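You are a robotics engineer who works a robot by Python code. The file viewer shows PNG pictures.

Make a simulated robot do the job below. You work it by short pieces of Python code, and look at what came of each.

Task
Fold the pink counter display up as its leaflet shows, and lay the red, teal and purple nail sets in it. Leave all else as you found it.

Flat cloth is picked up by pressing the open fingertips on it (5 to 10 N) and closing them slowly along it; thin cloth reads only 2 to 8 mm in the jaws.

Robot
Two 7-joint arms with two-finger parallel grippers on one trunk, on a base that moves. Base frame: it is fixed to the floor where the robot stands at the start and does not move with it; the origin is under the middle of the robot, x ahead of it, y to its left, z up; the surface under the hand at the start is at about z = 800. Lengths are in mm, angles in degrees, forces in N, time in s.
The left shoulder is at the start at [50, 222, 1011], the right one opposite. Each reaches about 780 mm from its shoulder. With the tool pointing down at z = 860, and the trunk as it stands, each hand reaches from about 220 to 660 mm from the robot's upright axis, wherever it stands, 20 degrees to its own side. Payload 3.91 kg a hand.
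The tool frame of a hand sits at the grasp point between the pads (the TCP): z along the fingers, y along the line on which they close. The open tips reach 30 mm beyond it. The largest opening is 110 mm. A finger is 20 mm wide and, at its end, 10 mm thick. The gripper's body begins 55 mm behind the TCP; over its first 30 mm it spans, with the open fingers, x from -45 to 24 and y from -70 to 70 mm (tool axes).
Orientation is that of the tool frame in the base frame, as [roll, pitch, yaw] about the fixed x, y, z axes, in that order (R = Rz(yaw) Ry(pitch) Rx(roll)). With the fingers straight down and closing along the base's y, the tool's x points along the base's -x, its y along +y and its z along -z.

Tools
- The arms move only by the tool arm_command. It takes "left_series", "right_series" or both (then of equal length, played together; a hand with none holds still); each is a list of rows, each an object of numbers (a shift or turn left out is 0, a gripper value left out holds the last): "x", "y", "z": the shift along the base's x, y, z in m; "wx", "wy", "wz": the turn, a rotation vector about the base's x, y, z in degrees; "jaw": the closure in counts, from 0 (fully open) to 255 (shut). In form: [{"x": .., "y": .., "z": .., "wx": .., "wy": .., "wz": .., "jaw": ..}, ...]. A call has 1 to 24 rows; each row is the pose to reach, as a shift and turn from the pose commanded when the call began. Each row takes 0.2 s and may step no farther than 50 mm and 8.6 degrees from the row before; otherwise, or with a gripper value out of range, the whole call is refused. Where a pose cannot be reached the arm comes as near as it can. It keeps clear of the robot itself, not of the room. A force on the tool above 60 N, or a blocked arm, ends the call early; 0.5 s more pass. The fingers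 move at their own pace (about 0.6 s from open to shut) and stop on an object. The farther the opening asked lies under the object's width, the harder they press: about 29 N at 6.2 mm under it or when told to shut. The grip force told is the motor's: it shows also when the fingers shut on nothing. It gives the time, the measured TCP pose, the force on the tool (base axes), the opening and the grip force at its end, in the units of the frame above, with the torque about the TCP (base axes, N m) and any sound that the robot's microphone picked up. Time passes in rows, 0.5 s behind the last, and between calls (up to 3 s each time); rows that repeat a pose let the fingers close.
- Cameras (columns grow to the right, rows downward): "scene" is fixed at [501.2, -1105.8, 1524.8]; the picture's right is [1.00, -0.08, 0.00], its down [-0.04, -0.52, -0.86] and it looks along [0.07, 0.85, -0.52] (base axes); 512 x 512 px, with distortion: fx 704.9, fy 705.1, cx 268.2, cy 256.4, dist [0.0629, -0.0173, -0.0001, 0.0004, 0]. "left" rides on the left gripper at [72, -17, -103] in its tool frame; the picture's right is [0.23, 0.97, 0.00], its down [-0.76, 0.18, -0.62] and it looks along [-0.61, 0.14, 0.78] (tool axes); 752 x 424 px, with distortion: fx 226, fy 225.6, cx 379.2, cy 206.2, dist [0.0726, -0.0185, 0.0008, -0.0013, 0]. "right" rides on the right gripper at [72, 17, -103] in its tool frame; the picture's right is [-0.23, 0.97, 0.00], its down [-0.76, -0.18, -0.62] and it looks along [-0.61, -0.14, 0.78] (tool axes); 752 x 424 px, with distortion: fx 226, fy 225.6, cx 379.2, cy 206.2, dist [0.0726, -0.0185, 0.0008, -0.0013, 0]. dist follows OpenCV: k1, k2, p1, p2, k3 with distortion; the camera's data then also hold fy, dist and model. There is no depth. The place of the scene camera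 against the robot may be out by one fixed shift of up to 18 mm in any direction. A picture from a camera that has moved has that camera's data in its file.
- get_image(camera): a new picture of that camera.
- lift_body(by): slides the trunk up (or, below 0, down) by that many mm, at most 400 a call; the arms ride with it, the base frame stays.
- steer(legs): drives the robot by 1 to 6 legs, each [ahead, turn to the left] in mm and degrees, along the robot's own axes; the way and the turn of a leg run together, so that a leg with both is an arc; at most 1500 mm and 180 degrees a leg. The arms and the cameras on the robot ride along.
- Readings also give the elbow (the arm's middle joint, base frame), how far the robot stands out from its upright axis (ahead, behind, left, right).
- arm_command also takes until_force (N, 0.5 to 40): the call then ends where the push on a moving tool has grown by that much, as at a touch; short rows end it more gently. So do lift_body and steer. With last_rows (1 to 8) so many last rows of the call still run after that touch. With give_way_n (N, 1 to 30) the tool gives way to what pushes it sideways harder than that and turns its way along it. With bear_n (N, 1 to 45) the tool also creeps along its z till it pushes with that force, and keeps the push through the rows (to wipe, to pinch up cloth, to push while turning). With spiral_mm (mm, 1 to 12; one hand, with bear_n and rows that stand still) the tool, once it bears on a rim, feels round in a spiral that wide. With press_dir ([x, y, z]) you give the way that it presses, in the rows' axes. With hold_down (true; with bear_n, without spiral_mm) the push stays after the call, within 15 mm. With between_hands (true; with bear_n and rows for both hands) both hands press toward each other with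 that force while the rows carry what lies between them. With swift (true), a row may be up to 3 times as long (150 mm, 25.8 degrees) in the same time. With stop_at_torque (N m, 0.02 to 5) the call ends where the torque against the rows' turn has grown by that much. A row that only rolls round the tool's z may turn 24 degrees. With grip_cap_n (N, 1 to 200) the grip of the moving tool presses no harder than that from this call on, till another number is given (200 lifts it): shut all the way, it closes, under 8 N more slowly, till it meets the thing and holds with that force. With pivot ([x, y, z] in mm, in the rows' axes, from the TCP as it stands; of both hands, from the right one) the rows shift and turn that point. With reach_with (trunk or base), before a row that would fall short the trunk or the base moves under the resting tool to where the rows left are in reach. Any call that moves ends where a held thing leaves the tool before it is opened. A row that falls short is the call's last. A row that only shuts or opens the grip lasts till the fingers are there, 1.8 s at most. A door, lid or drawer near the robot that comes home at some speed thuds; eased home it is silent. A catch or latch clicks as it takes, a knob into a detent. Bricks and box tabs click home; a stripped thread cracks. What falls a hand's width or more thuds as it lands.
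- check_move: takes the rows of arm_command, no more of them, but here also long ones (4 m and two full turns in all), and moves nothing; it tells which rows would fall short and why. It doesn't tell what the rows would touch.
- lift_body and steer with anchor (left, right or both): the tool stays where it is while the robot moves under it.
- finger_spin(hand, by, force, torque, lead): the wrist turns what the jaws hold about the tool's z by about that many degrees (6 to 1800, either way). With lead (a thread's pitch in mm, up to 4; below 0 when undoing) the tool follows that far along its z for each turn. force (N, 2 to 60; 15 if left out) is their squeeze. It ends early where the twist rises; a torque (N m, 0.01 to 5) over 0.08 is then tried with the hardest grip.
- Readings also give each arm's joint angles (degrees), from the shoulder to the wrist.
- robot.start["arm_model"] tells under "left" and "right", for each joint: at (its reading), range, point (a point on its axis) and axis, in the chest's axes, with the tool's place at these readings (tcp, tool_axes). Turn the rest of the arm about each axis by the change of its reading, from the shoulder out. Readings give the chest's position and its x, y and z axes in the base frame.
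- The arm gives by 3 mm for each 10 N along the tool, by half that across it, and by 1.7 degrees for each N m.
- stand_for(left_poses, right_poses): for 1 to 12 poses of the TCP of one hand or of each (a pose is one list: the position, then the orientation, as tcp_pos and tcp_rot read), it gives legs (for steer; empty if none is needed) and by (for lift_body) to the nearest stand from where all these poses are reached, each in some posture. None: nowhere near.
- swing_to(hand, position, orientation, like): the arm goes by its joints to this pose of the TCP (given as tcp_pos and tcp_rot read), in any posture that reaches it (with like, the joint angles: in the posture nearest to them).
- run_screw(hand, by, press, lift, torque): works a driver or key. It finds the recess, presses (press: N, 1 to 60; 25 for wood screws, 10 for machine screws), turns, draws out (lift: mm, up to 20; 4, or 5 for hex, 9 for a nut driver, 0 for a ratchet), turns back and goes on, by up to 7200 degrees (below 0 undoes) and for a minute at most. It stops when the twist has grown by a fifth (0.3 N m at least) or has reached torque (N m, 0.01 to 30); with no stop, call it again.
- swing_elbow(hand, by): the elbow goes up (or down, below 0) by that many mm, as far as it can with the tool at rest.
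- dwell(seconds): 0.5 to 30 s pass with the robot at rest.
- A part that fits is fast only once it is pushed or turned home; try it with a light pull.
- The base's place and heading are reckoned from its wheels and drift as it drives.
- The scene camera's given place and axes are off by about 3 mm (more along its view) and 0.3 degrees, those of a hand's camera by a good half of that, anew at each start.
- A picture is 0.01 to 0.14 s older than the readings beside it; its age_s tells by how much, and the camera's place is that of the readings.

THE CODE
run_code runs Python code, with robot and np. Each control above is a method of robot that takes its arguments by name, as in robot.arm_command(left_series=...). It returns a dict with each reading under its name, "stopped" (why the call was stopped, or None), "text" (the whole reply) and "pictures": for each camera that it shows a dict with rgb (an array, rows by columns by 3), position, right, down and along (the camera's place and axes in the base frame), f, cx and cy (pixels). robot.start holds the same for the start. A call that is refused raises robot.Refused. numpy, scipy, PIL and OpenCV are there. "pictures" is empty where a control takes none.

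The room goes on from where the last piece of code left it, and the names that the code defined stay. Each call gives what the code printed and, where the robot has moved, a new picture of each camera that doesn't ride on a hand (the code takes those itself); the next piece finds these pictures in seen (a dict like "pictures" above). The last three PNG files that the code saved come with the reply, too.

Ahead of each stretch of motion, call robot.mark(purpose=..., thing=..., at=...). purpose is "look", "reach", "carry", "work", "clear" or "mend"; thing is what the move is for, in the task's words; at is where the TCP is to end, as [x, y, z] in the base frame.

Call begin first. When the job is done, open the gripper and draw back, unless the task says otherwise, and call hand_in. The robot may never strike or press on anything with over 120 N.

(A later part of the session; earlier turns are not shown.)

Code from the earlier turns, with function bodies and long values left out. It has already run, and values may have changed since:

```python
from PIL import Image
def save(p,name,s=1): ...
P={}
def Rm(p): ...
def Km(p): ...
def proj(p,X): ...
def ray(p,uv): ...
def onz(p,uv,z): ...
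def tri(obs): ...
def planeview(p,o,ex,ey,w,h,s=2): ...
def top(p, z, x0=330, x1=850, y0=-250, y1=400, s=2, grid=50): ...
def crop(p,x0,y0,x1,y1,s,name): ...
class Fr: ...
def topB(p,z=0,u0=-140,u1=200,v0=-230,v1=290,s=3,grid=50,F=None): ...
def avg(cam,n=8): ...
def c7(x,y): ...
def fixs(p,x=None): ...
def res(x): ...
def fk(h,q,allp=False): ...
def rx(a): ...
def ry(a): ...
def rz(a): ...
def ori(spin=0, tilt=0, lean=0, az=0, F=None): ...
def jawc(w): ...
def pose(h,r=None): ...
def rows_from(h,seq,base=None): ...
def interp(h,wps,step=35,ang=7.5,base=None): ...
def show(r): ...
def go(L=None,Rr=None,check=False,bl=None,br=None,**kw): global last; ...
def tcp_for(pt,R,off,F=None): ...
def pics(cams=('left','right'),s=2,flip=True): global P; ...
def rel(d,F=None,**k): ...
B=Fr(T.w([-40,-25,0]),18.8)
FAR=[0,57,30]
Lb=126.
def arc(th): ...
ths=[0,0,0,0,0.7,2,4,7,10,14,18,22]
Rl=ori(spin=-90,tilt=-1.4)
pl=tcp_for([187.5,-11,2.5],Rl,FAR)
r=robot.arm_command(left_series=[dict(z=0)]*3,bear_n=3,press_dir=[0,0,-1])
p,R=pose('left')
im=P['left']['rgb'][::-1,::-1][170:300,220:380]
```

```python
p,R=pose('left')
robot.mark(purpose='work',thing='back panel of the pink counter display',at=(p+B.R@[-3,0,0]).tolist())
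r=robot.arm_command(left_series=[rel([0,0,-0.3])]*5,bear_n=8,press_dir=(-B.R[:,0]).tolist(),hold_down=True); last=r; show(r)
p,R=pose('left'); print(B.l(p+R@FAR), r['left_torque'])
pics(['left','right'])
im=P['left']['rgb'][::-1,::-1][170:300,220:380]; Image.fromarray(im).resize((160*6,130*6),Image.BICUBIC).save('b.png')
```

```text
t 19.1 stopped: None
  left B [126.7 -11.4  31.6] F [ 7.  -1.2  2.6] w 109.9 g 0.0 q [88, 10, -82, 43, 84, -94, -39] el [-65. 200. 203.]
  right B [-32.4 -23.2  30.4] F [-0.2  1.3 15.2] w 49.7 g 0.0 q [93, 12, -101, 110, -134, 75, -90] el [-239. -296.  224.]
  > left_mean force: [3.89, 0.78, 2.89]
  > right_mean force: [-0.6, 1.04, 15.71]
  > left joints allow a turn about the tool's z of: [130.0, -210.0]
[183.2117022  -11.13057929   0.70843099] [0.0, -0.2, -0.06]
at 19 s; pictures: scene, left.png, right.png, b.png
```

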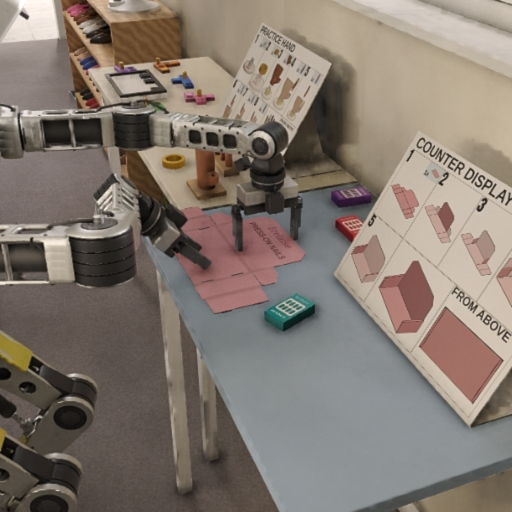

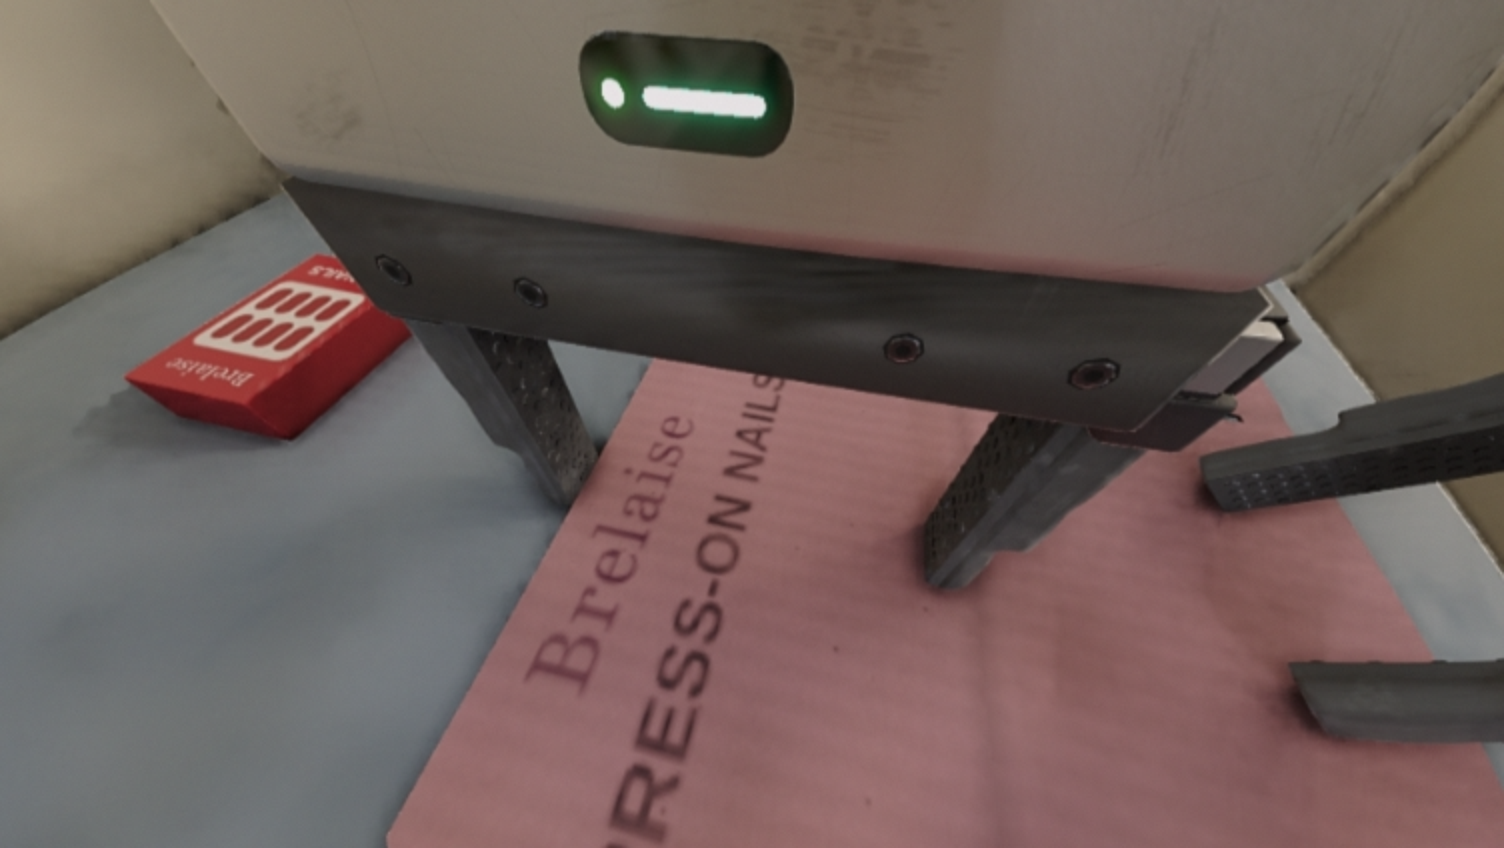

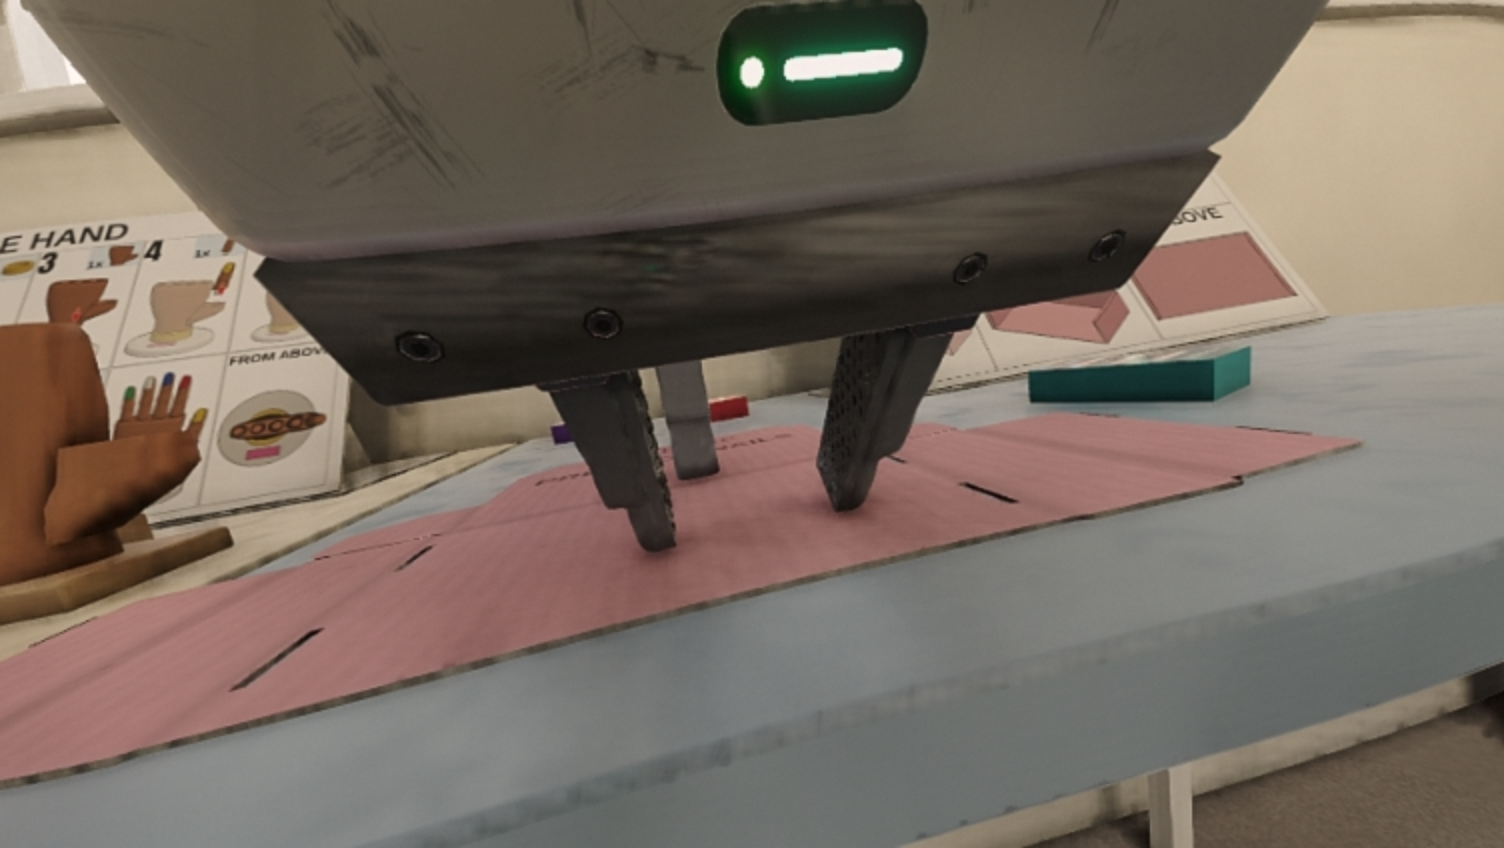

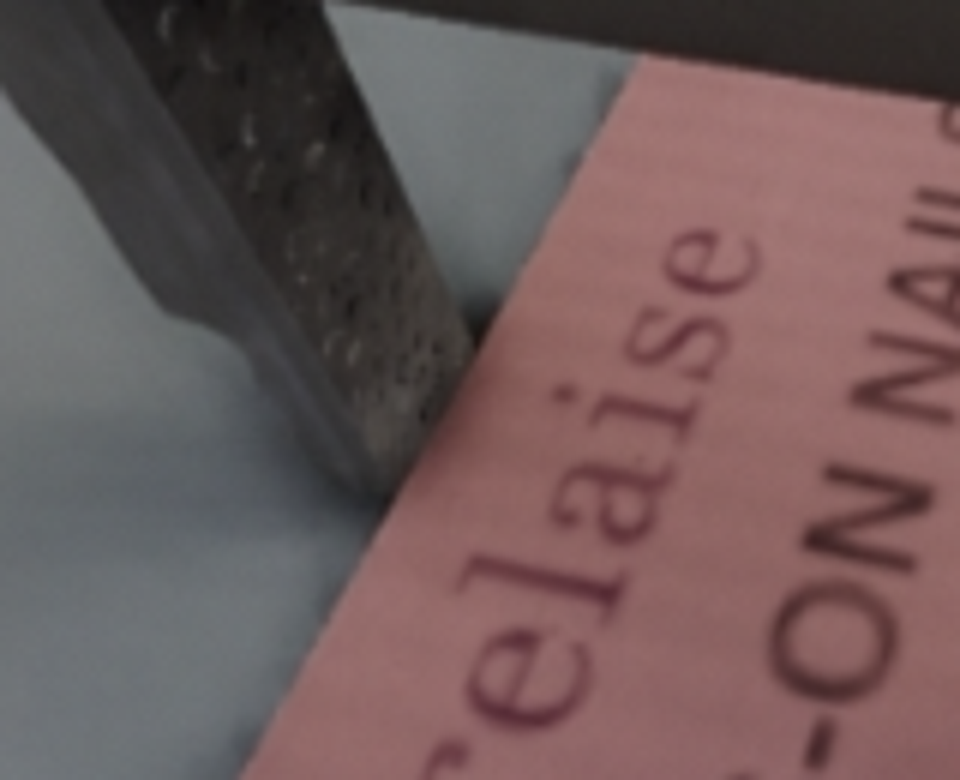

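```python
p,R=pose('left')
robot.mark(purpose='work',thing='back panel of the pink counter display',at=(p+B.R@[0,0,9]).tolist())
r=robot.arm_command(left_series=[rel([-z*z/252,0,z]) for z in [0.5,1.2,2.2,3.5,5,7,9]],bear_n=8,press_dir=(-B.R[:,0]).tolist(),hold_down=True); last=r; show(r)
p,R=pose('left'); print(B.l(p+R@FAR), r['left_torque'])
pics(['left','right'])
im=P['left']['rgb'][::-1,::-1][170:300,220:380]; Image.fromarray(im).resize((160*6,130*6),Image.BICUBIC).save('b.png')
```

```text
t 21.0 stopped: None
  left B [124.8  -9.9  38. ] F [ 7.6 -0.6 -0.8] w 109.9 g 0.5 q [89, 11, -81, 43, 84, -95, -39] el [-67. 202. 206.]
  right B [-33.3 -23.1  30.6] F [-2.9  1.1 16. ] w 50.0 g 0.1 q [93, 12, -101, 110, -134, 75, -90] el [-239. -294.  220.]
  > left joints allow a turn about the tool's z of: [130.0, -210.0]
[181.29250375  -9.68596389   7.10857214] [0.03, -0.24, -0.01]
at 21 s; pictures: scene, left.png, right.png, b.png
```

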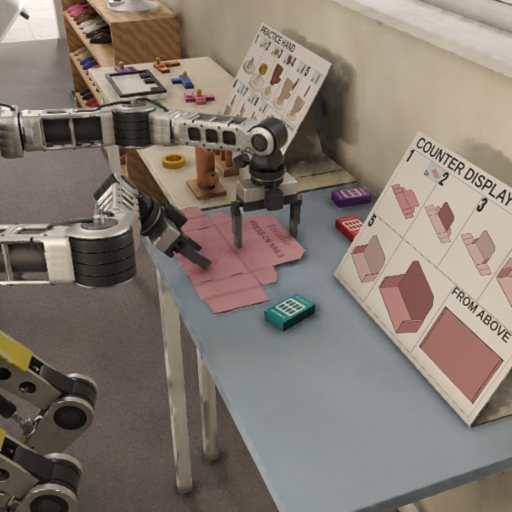

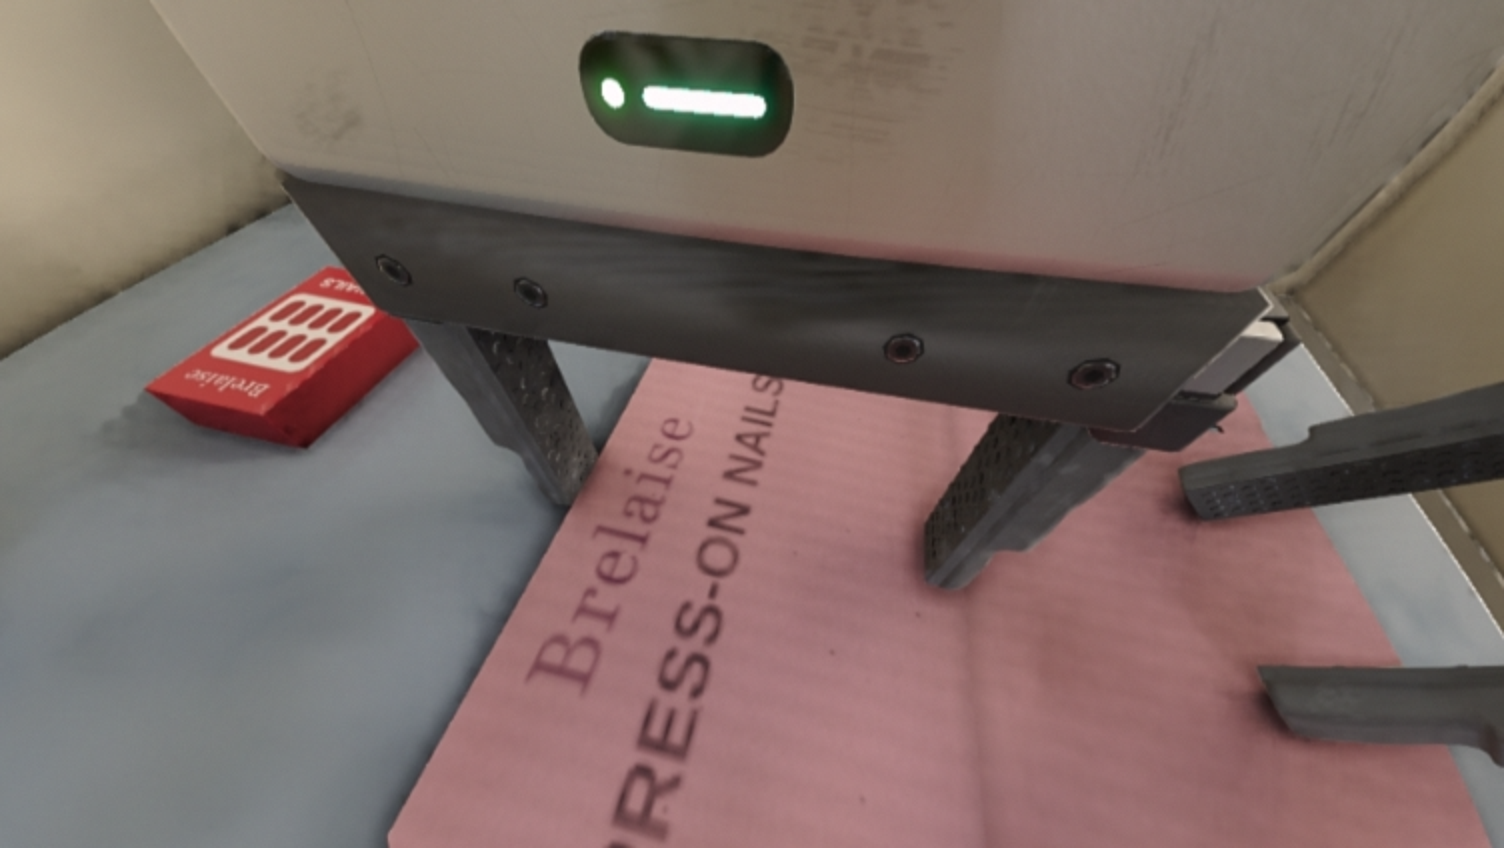

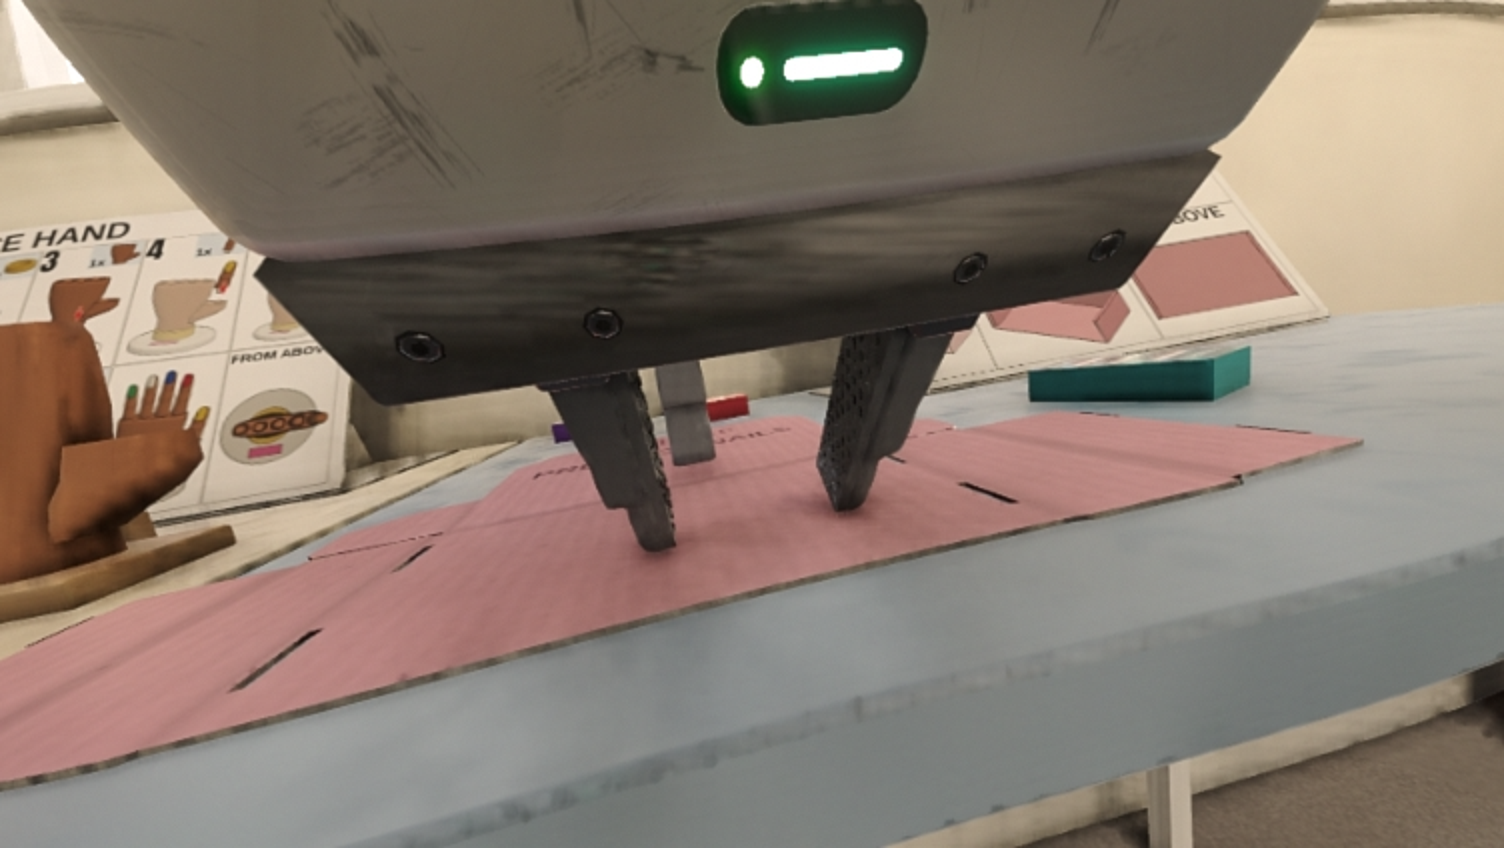

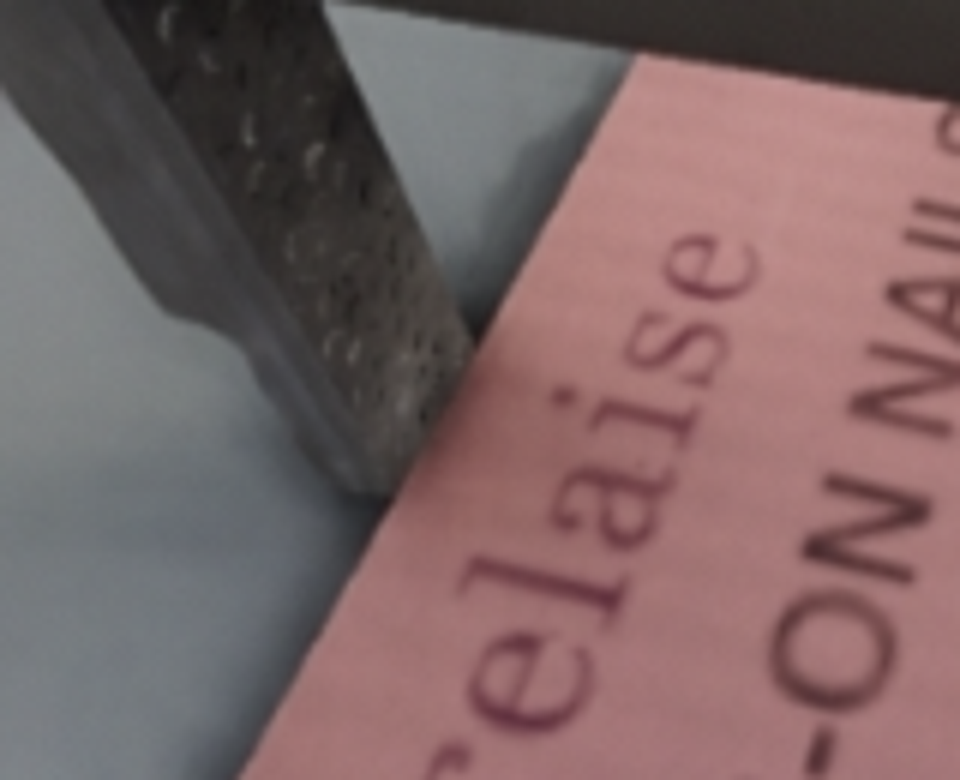

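```python
p,R=pose('left'); c0=p+R@FAR
th0=3.0
ths=[4.2,5.7,7.5,9.5,11.7,14,16.5,19,21.5,24,26.5,29,31.5,34,36.5,38.5,40]
seq=[]
for t in ths:
    Rt=B.R@ry((t-th0)*0.3)@B.R.T@R
    seq.append((c0+B.R@(arc(t)-arc(th0))-Rt@FAR,Rt,None))
go(seq,check=True)
robot.mark(purpose='work',thing='back panel of the pink counter display',at=seq[-1][0].tolist())
r=go(seq,bear_n=6.5,press_dir=(B.R@[-0.94,0,-0.34]).tolist(),hold_down=True)
p,R=pose('left'); print(B.l(p+R@FAR), r['left_torque'])
pics(['left','right','scene'])
```

```text
every row is in reach
t 24.9 stopped: None
  left B [ 77.  -10.1 114.2] F [ 0.   1.  -0.4] w 109.9 g 0.1 q [94, 10, -75, 44, 92, -111, -34] el [-68. 202. 232.]
  right B [-33.7 -23.1  30.6] F [-2.7  1.  14.8] w 50.0 g 0.2 q [93, 12, -101, 110, -134, 75, -90] el [-239. -294.  220.]
  > left joints allow a turn about the tool's z of: [130.0, -200.0]
[126.06029587 -10.06985591  72.40330298] [-0.03, -0.04, -0.01]
at 25 s; pictures: scene, left.png, right.png, scene.png
```

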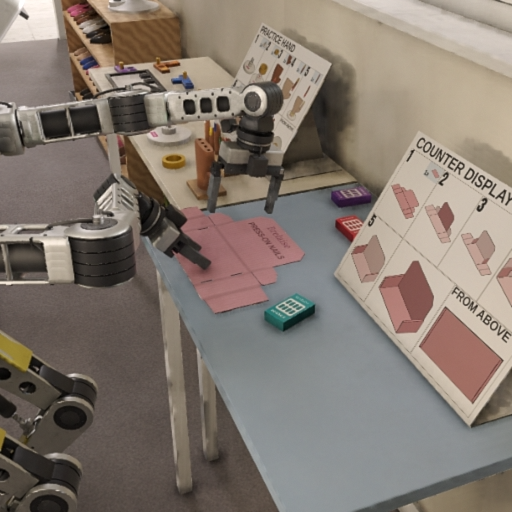

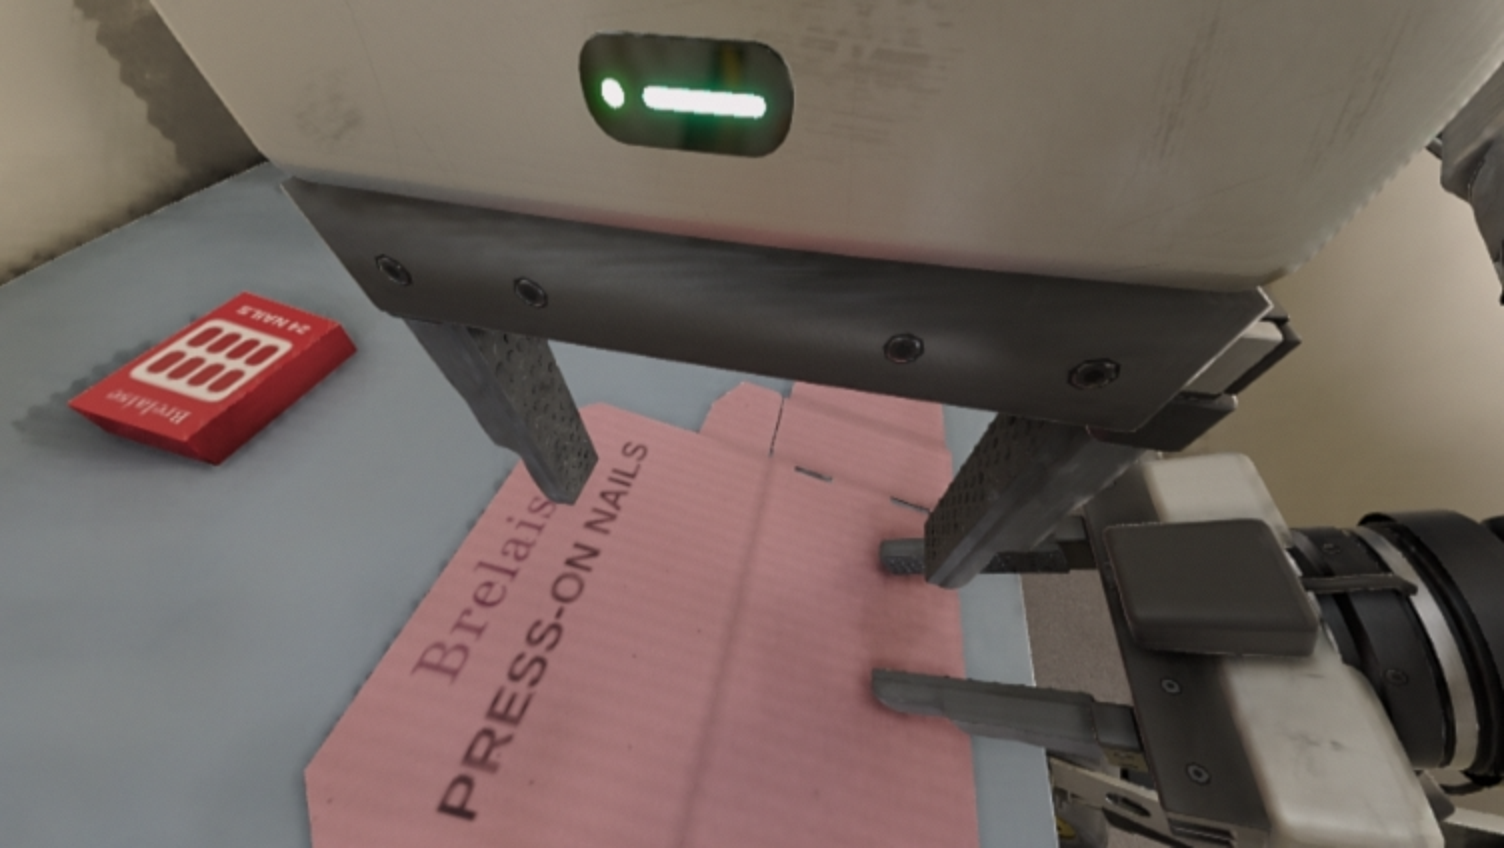

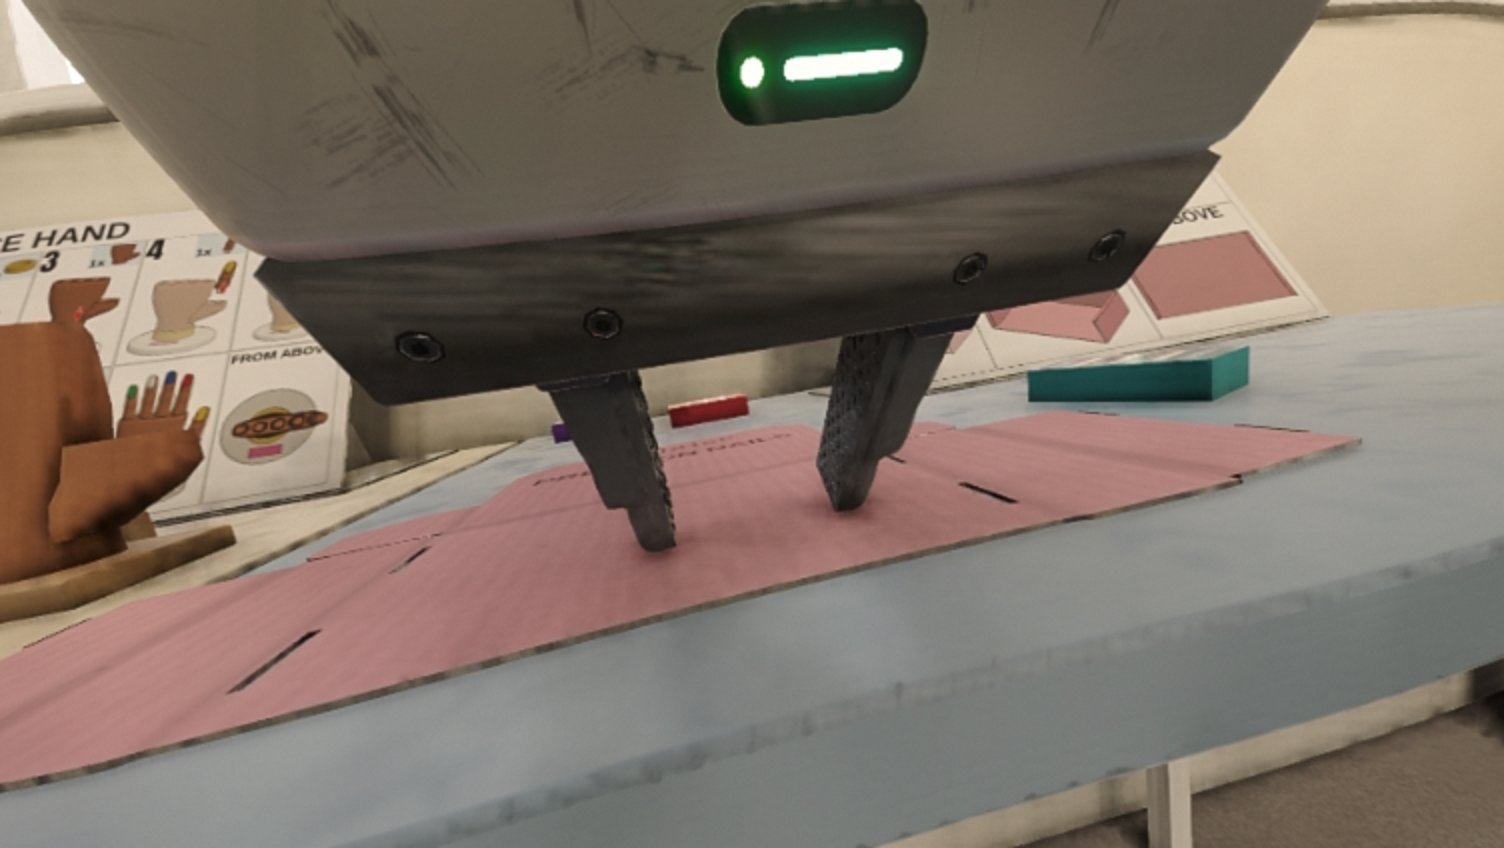

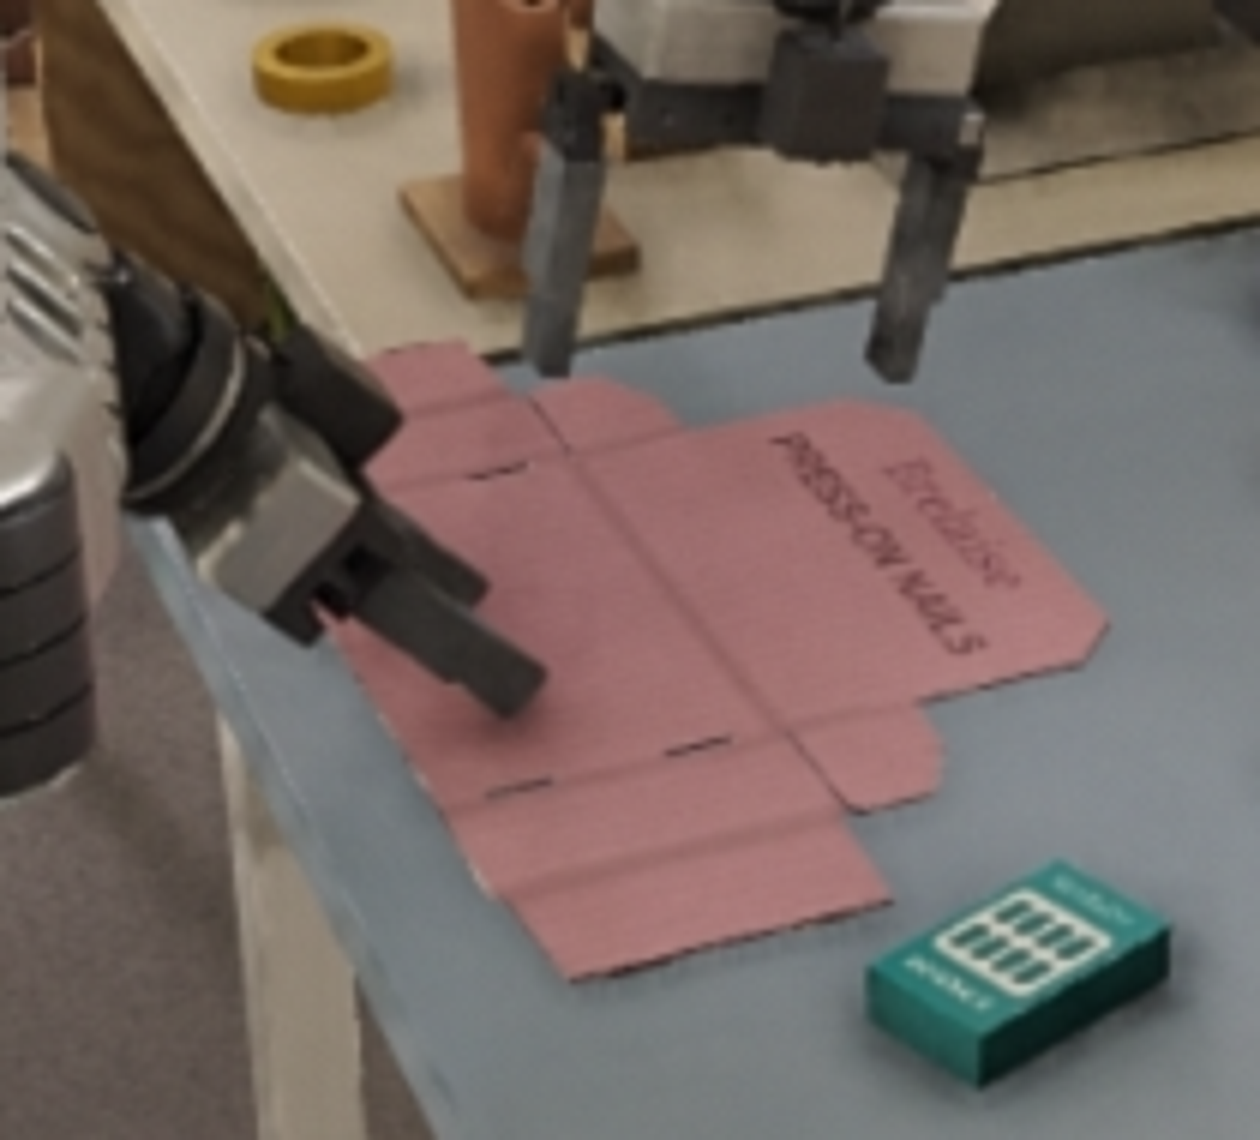

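```python
def edgepos(p=None):
    p=p or robot.get_image(camera='left')['pictures']['left']
    im=p['rgb'][::-1,::-1].astype(float); red=im[...,0]-im[...,1]
    out=[]
    for rows in [range(200,215),range(233,249),range(265,280)]:
        xs=[]
        for y in rows:
            l=red[y,250:340]; i=np.argmax(l>14); hi=l[i+2:i+5].mean(); lo=l[max(i-6,0):max(i-3,1)].mean()
            seg=(l[i-3:i+3]-lo)/(hi-lo+1e-6); xs.append(250+i+3-seg.sum())
        out.append(round(float(np.mean(xs)),2))
    return out
def rep(h='left',off=None):
    p,R=pose(h); print('   tip',B.l(p+R@np.array(off if off is not None else FAR)).round(1),'tq',(np.array(last[h+'_torque'])@B.R).round(2),'z',(B.R.T@R[:,2]).round(3))
Rl=ori(spin=-90,tilt=-3.2)
pl=tcp_for([185.5,-11,2.5],Rl,FAR)
robot.mark(purpose='mend',thing='back panel of the pink counter display',at=(pl+[0,0,-3]).tolist())
go(interp('left',[(pl+[0,0,10],Rl,None,3),(pl,Rl,None,2)])); rep()
r=robot.arm_command(left_series=[dict(z=-0.0005*i) for i in (1,2,2,2)],bear_n=3,press_dir=[0,0,-1]); last=r; show(r); rep(); print(edgepos())
```

```text
t 26.2 stopped: None
  left B [130.8 -12.3  35.2] F [ 0.2 -0.5  0.8] w 109.9 g 0.0 q [88, 6, -79, 34, 82, -98, -44] el [-73. 179. 201.]
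  right B [-33.7 -23.1  30.6] F [-1.6  1.1 14. ] w 50.0 g 0.0 q [93, 12, -101, 110, -134, 75, -90] el [-239. -294.  220.]
  > left joints allow a turn about the tool's z of: [120.0, -210.0]
   tip [185.9 -12.2   1.9] tq [-0.04 -0.01  0.03] z [-0.059  0.005 -0.998]
t 27.2 stopped: None
  left B [130.  -11.3  33. ] F [-2.   0.1  3.5] w 109.6 g 0.1 q [88, 6, -79, 34, 82, -97, -44] el [-74. 181. 203.]
  right B [-33.7 -23.1  30.6] F [-1.4  0.5 14.4] w 50.0 g 0.0 q [93, 12, -101, 110, -134, 75, -90] el [-234. -297.  221.]
  > left_mean force: [-1.48, -0.16, 2.15]
  > right_mean force: [-1.1, 0.32, 13.41]
  > left joints allow a turn about the tool's z of: [120.0, -210.0]
   tip [ 1.852e+02 -1.120e+01 -1.000e-01] tq [ 0.01 -0.15  0.08] z [-0.056  0.005 -0.998]
[315.31, 298.33, 281.72]
at 27 s; pictures: scene
```

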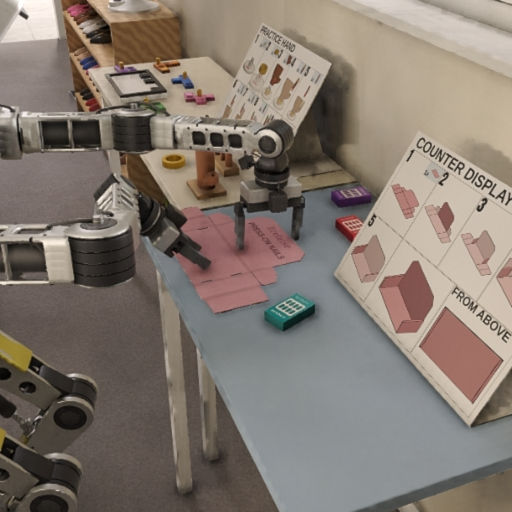

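```python
np.set_printoptions(suppress=True)
p,R=pose('left')
robot.mark(purpose='work',thing='back panel of the pink counter display',at=(p+B.R@[-3,0,0]).tolist())
r=robot.arm_command(left_series=[rel([0,0,0])]*6,bear_n=8,press_dir=(-B.R[:,0]).tolist()); last=r; show(r); rep(); print(edgepos())
r=robot.arm_command(left_series=[rel([0,0,-z]) for z in (2.5,5,7.5)]); last=r; show(r); rep(); print(edgepos())
pics(['left'])
im=P['left']['rgb'][::-1,::-1][170:300,220:380]; Image.fromarray(im).resize((160*6,130*6),Image.BICUBIC).save('b.png')
```

```text
t 28.6 stopped: None
  left B [127.2 -11.1  33.9] F [ 9.  -1.1  2.1] w 110.1 g 0.6 q [87, 9, -78, 39, 82, -97, -41] el [-70. 192. 199.]
  right B [-33.6 -23.2  30.6] F [-2.2  0.6 15. ] w 50.0 g 0.0 q [93, 12, -101, 110, -134, 75, -90] el [-238. -297.  218.]
  > left_mean force: [4.12, 1.29, 2.09]
  > right_mean force: [-2.32, 0.14, 14.93]
  > left joints allow a turn about the tool's z of: [130.0, -210.0]
   tip [182.8 -10.9   1.3] tq [ 0.   -0.36 -0.07] z [-0.045  0.003 -0.999]
[310.78, 293.14, 275.79]
t 29.6 stopped: None
  left B [126.7 -11.9  30.8] F [ 0.6  2.2 11. ] w 110.1 g 0.1 q [87, 9, -78, 40, 81, -96, -40] el [-69. 193. 198.]
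  right B [-33.8 -23.2  30.6] F [-1.4 -0.8 15.5] w 50.0 g 0.0 q [93, 12, -101, 110, -134, 75, -90] el [-236. -296.  221.]
  > left joints allow a turn about the tool's z of: [130.0, -210.0]
   tip [182.8 -11.7  -0.9] tq [ 0.02 -0.74  0.04] z [-0.03   0.003 -1.   ]
[310.77, 292.94, 275.63]
at 30 s; pictures: scene, left.png, b.png
```

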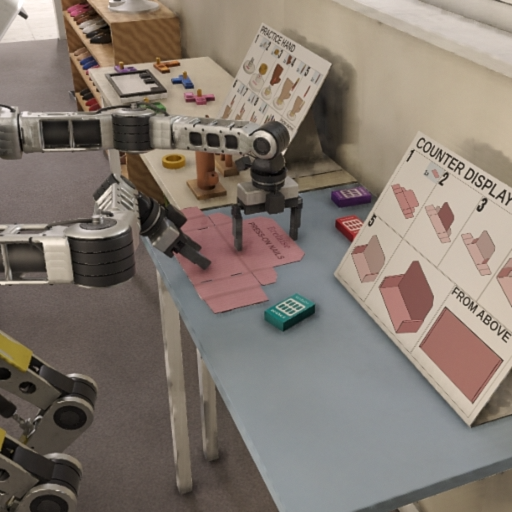

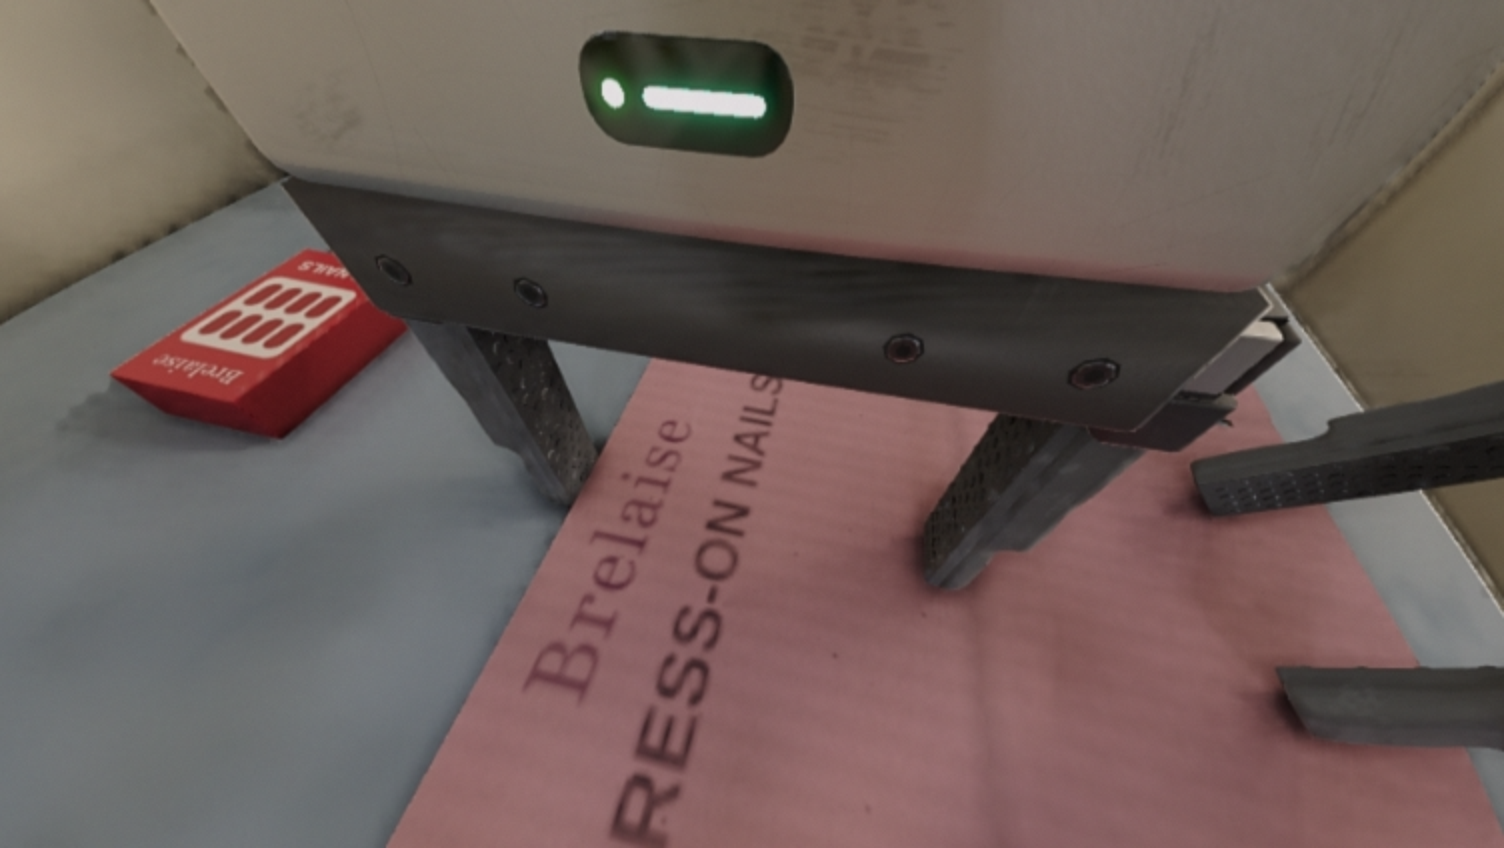

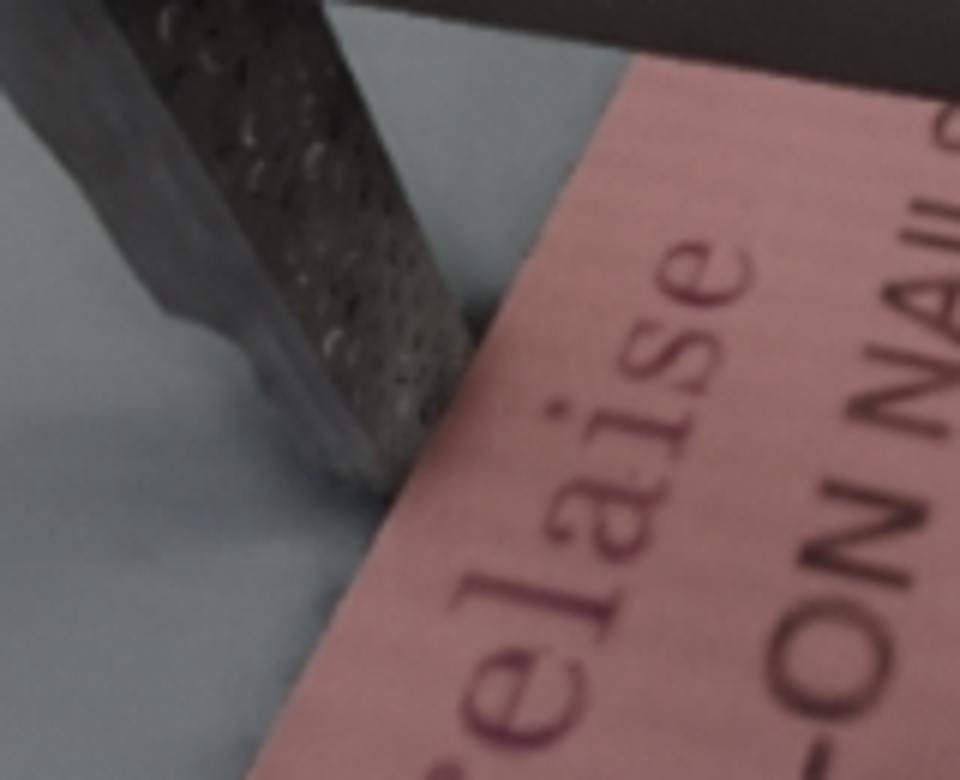

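```python
p,R=pose('left')
zs=[0,0,0,0,2,4,6,8,11,14,18,22,26]
robot.mark(purpose='work',thing='back panel of the pink counter display',at=(p+B.R@[-3,0,21]).tolist())
r=robot.arm_command(left_series=[rel([-max(z-5,0)**2/252,0,z]) for z in zs],bear_n=16,press_dir=(-B.R[:,0]).tolist()); last=r; show(r); rep(); print(edgepos())
pics(['left','right'])
im=P['left']['rgb'][::-1,::-1][170:300,220:380]; Image.fromarray(im).resize((160*6,130*6),Image.BICUBIC).save('b.png')
```

```text
t 32.7 stopped: None
  left B [112.6 -11.8  51.6] F [0.  0.3 0.2] w 110.1 g 0.1 q [88, 11, -77, 45, 82, -100, -38] el [-66. 201. 205.]
  right B [-34.3 -23.   30.4] F [-5.1  1.1 14.9] w 50.0 g 0.0 q [93, 12, -100, 110, -134, 76, -90] el [-236. -295.  224.]
  > left joints allow a turn about the tool's z of: [130.0, -210.0]
   tip [167.7 -11.6  18.3] tq [-0.01  0.03  0.01] z [-0.059  0.005 -0.998]
[306.52, 293.17, 271.52]
at 33 s; pictures: scene, left.png, right.png, b.png
```

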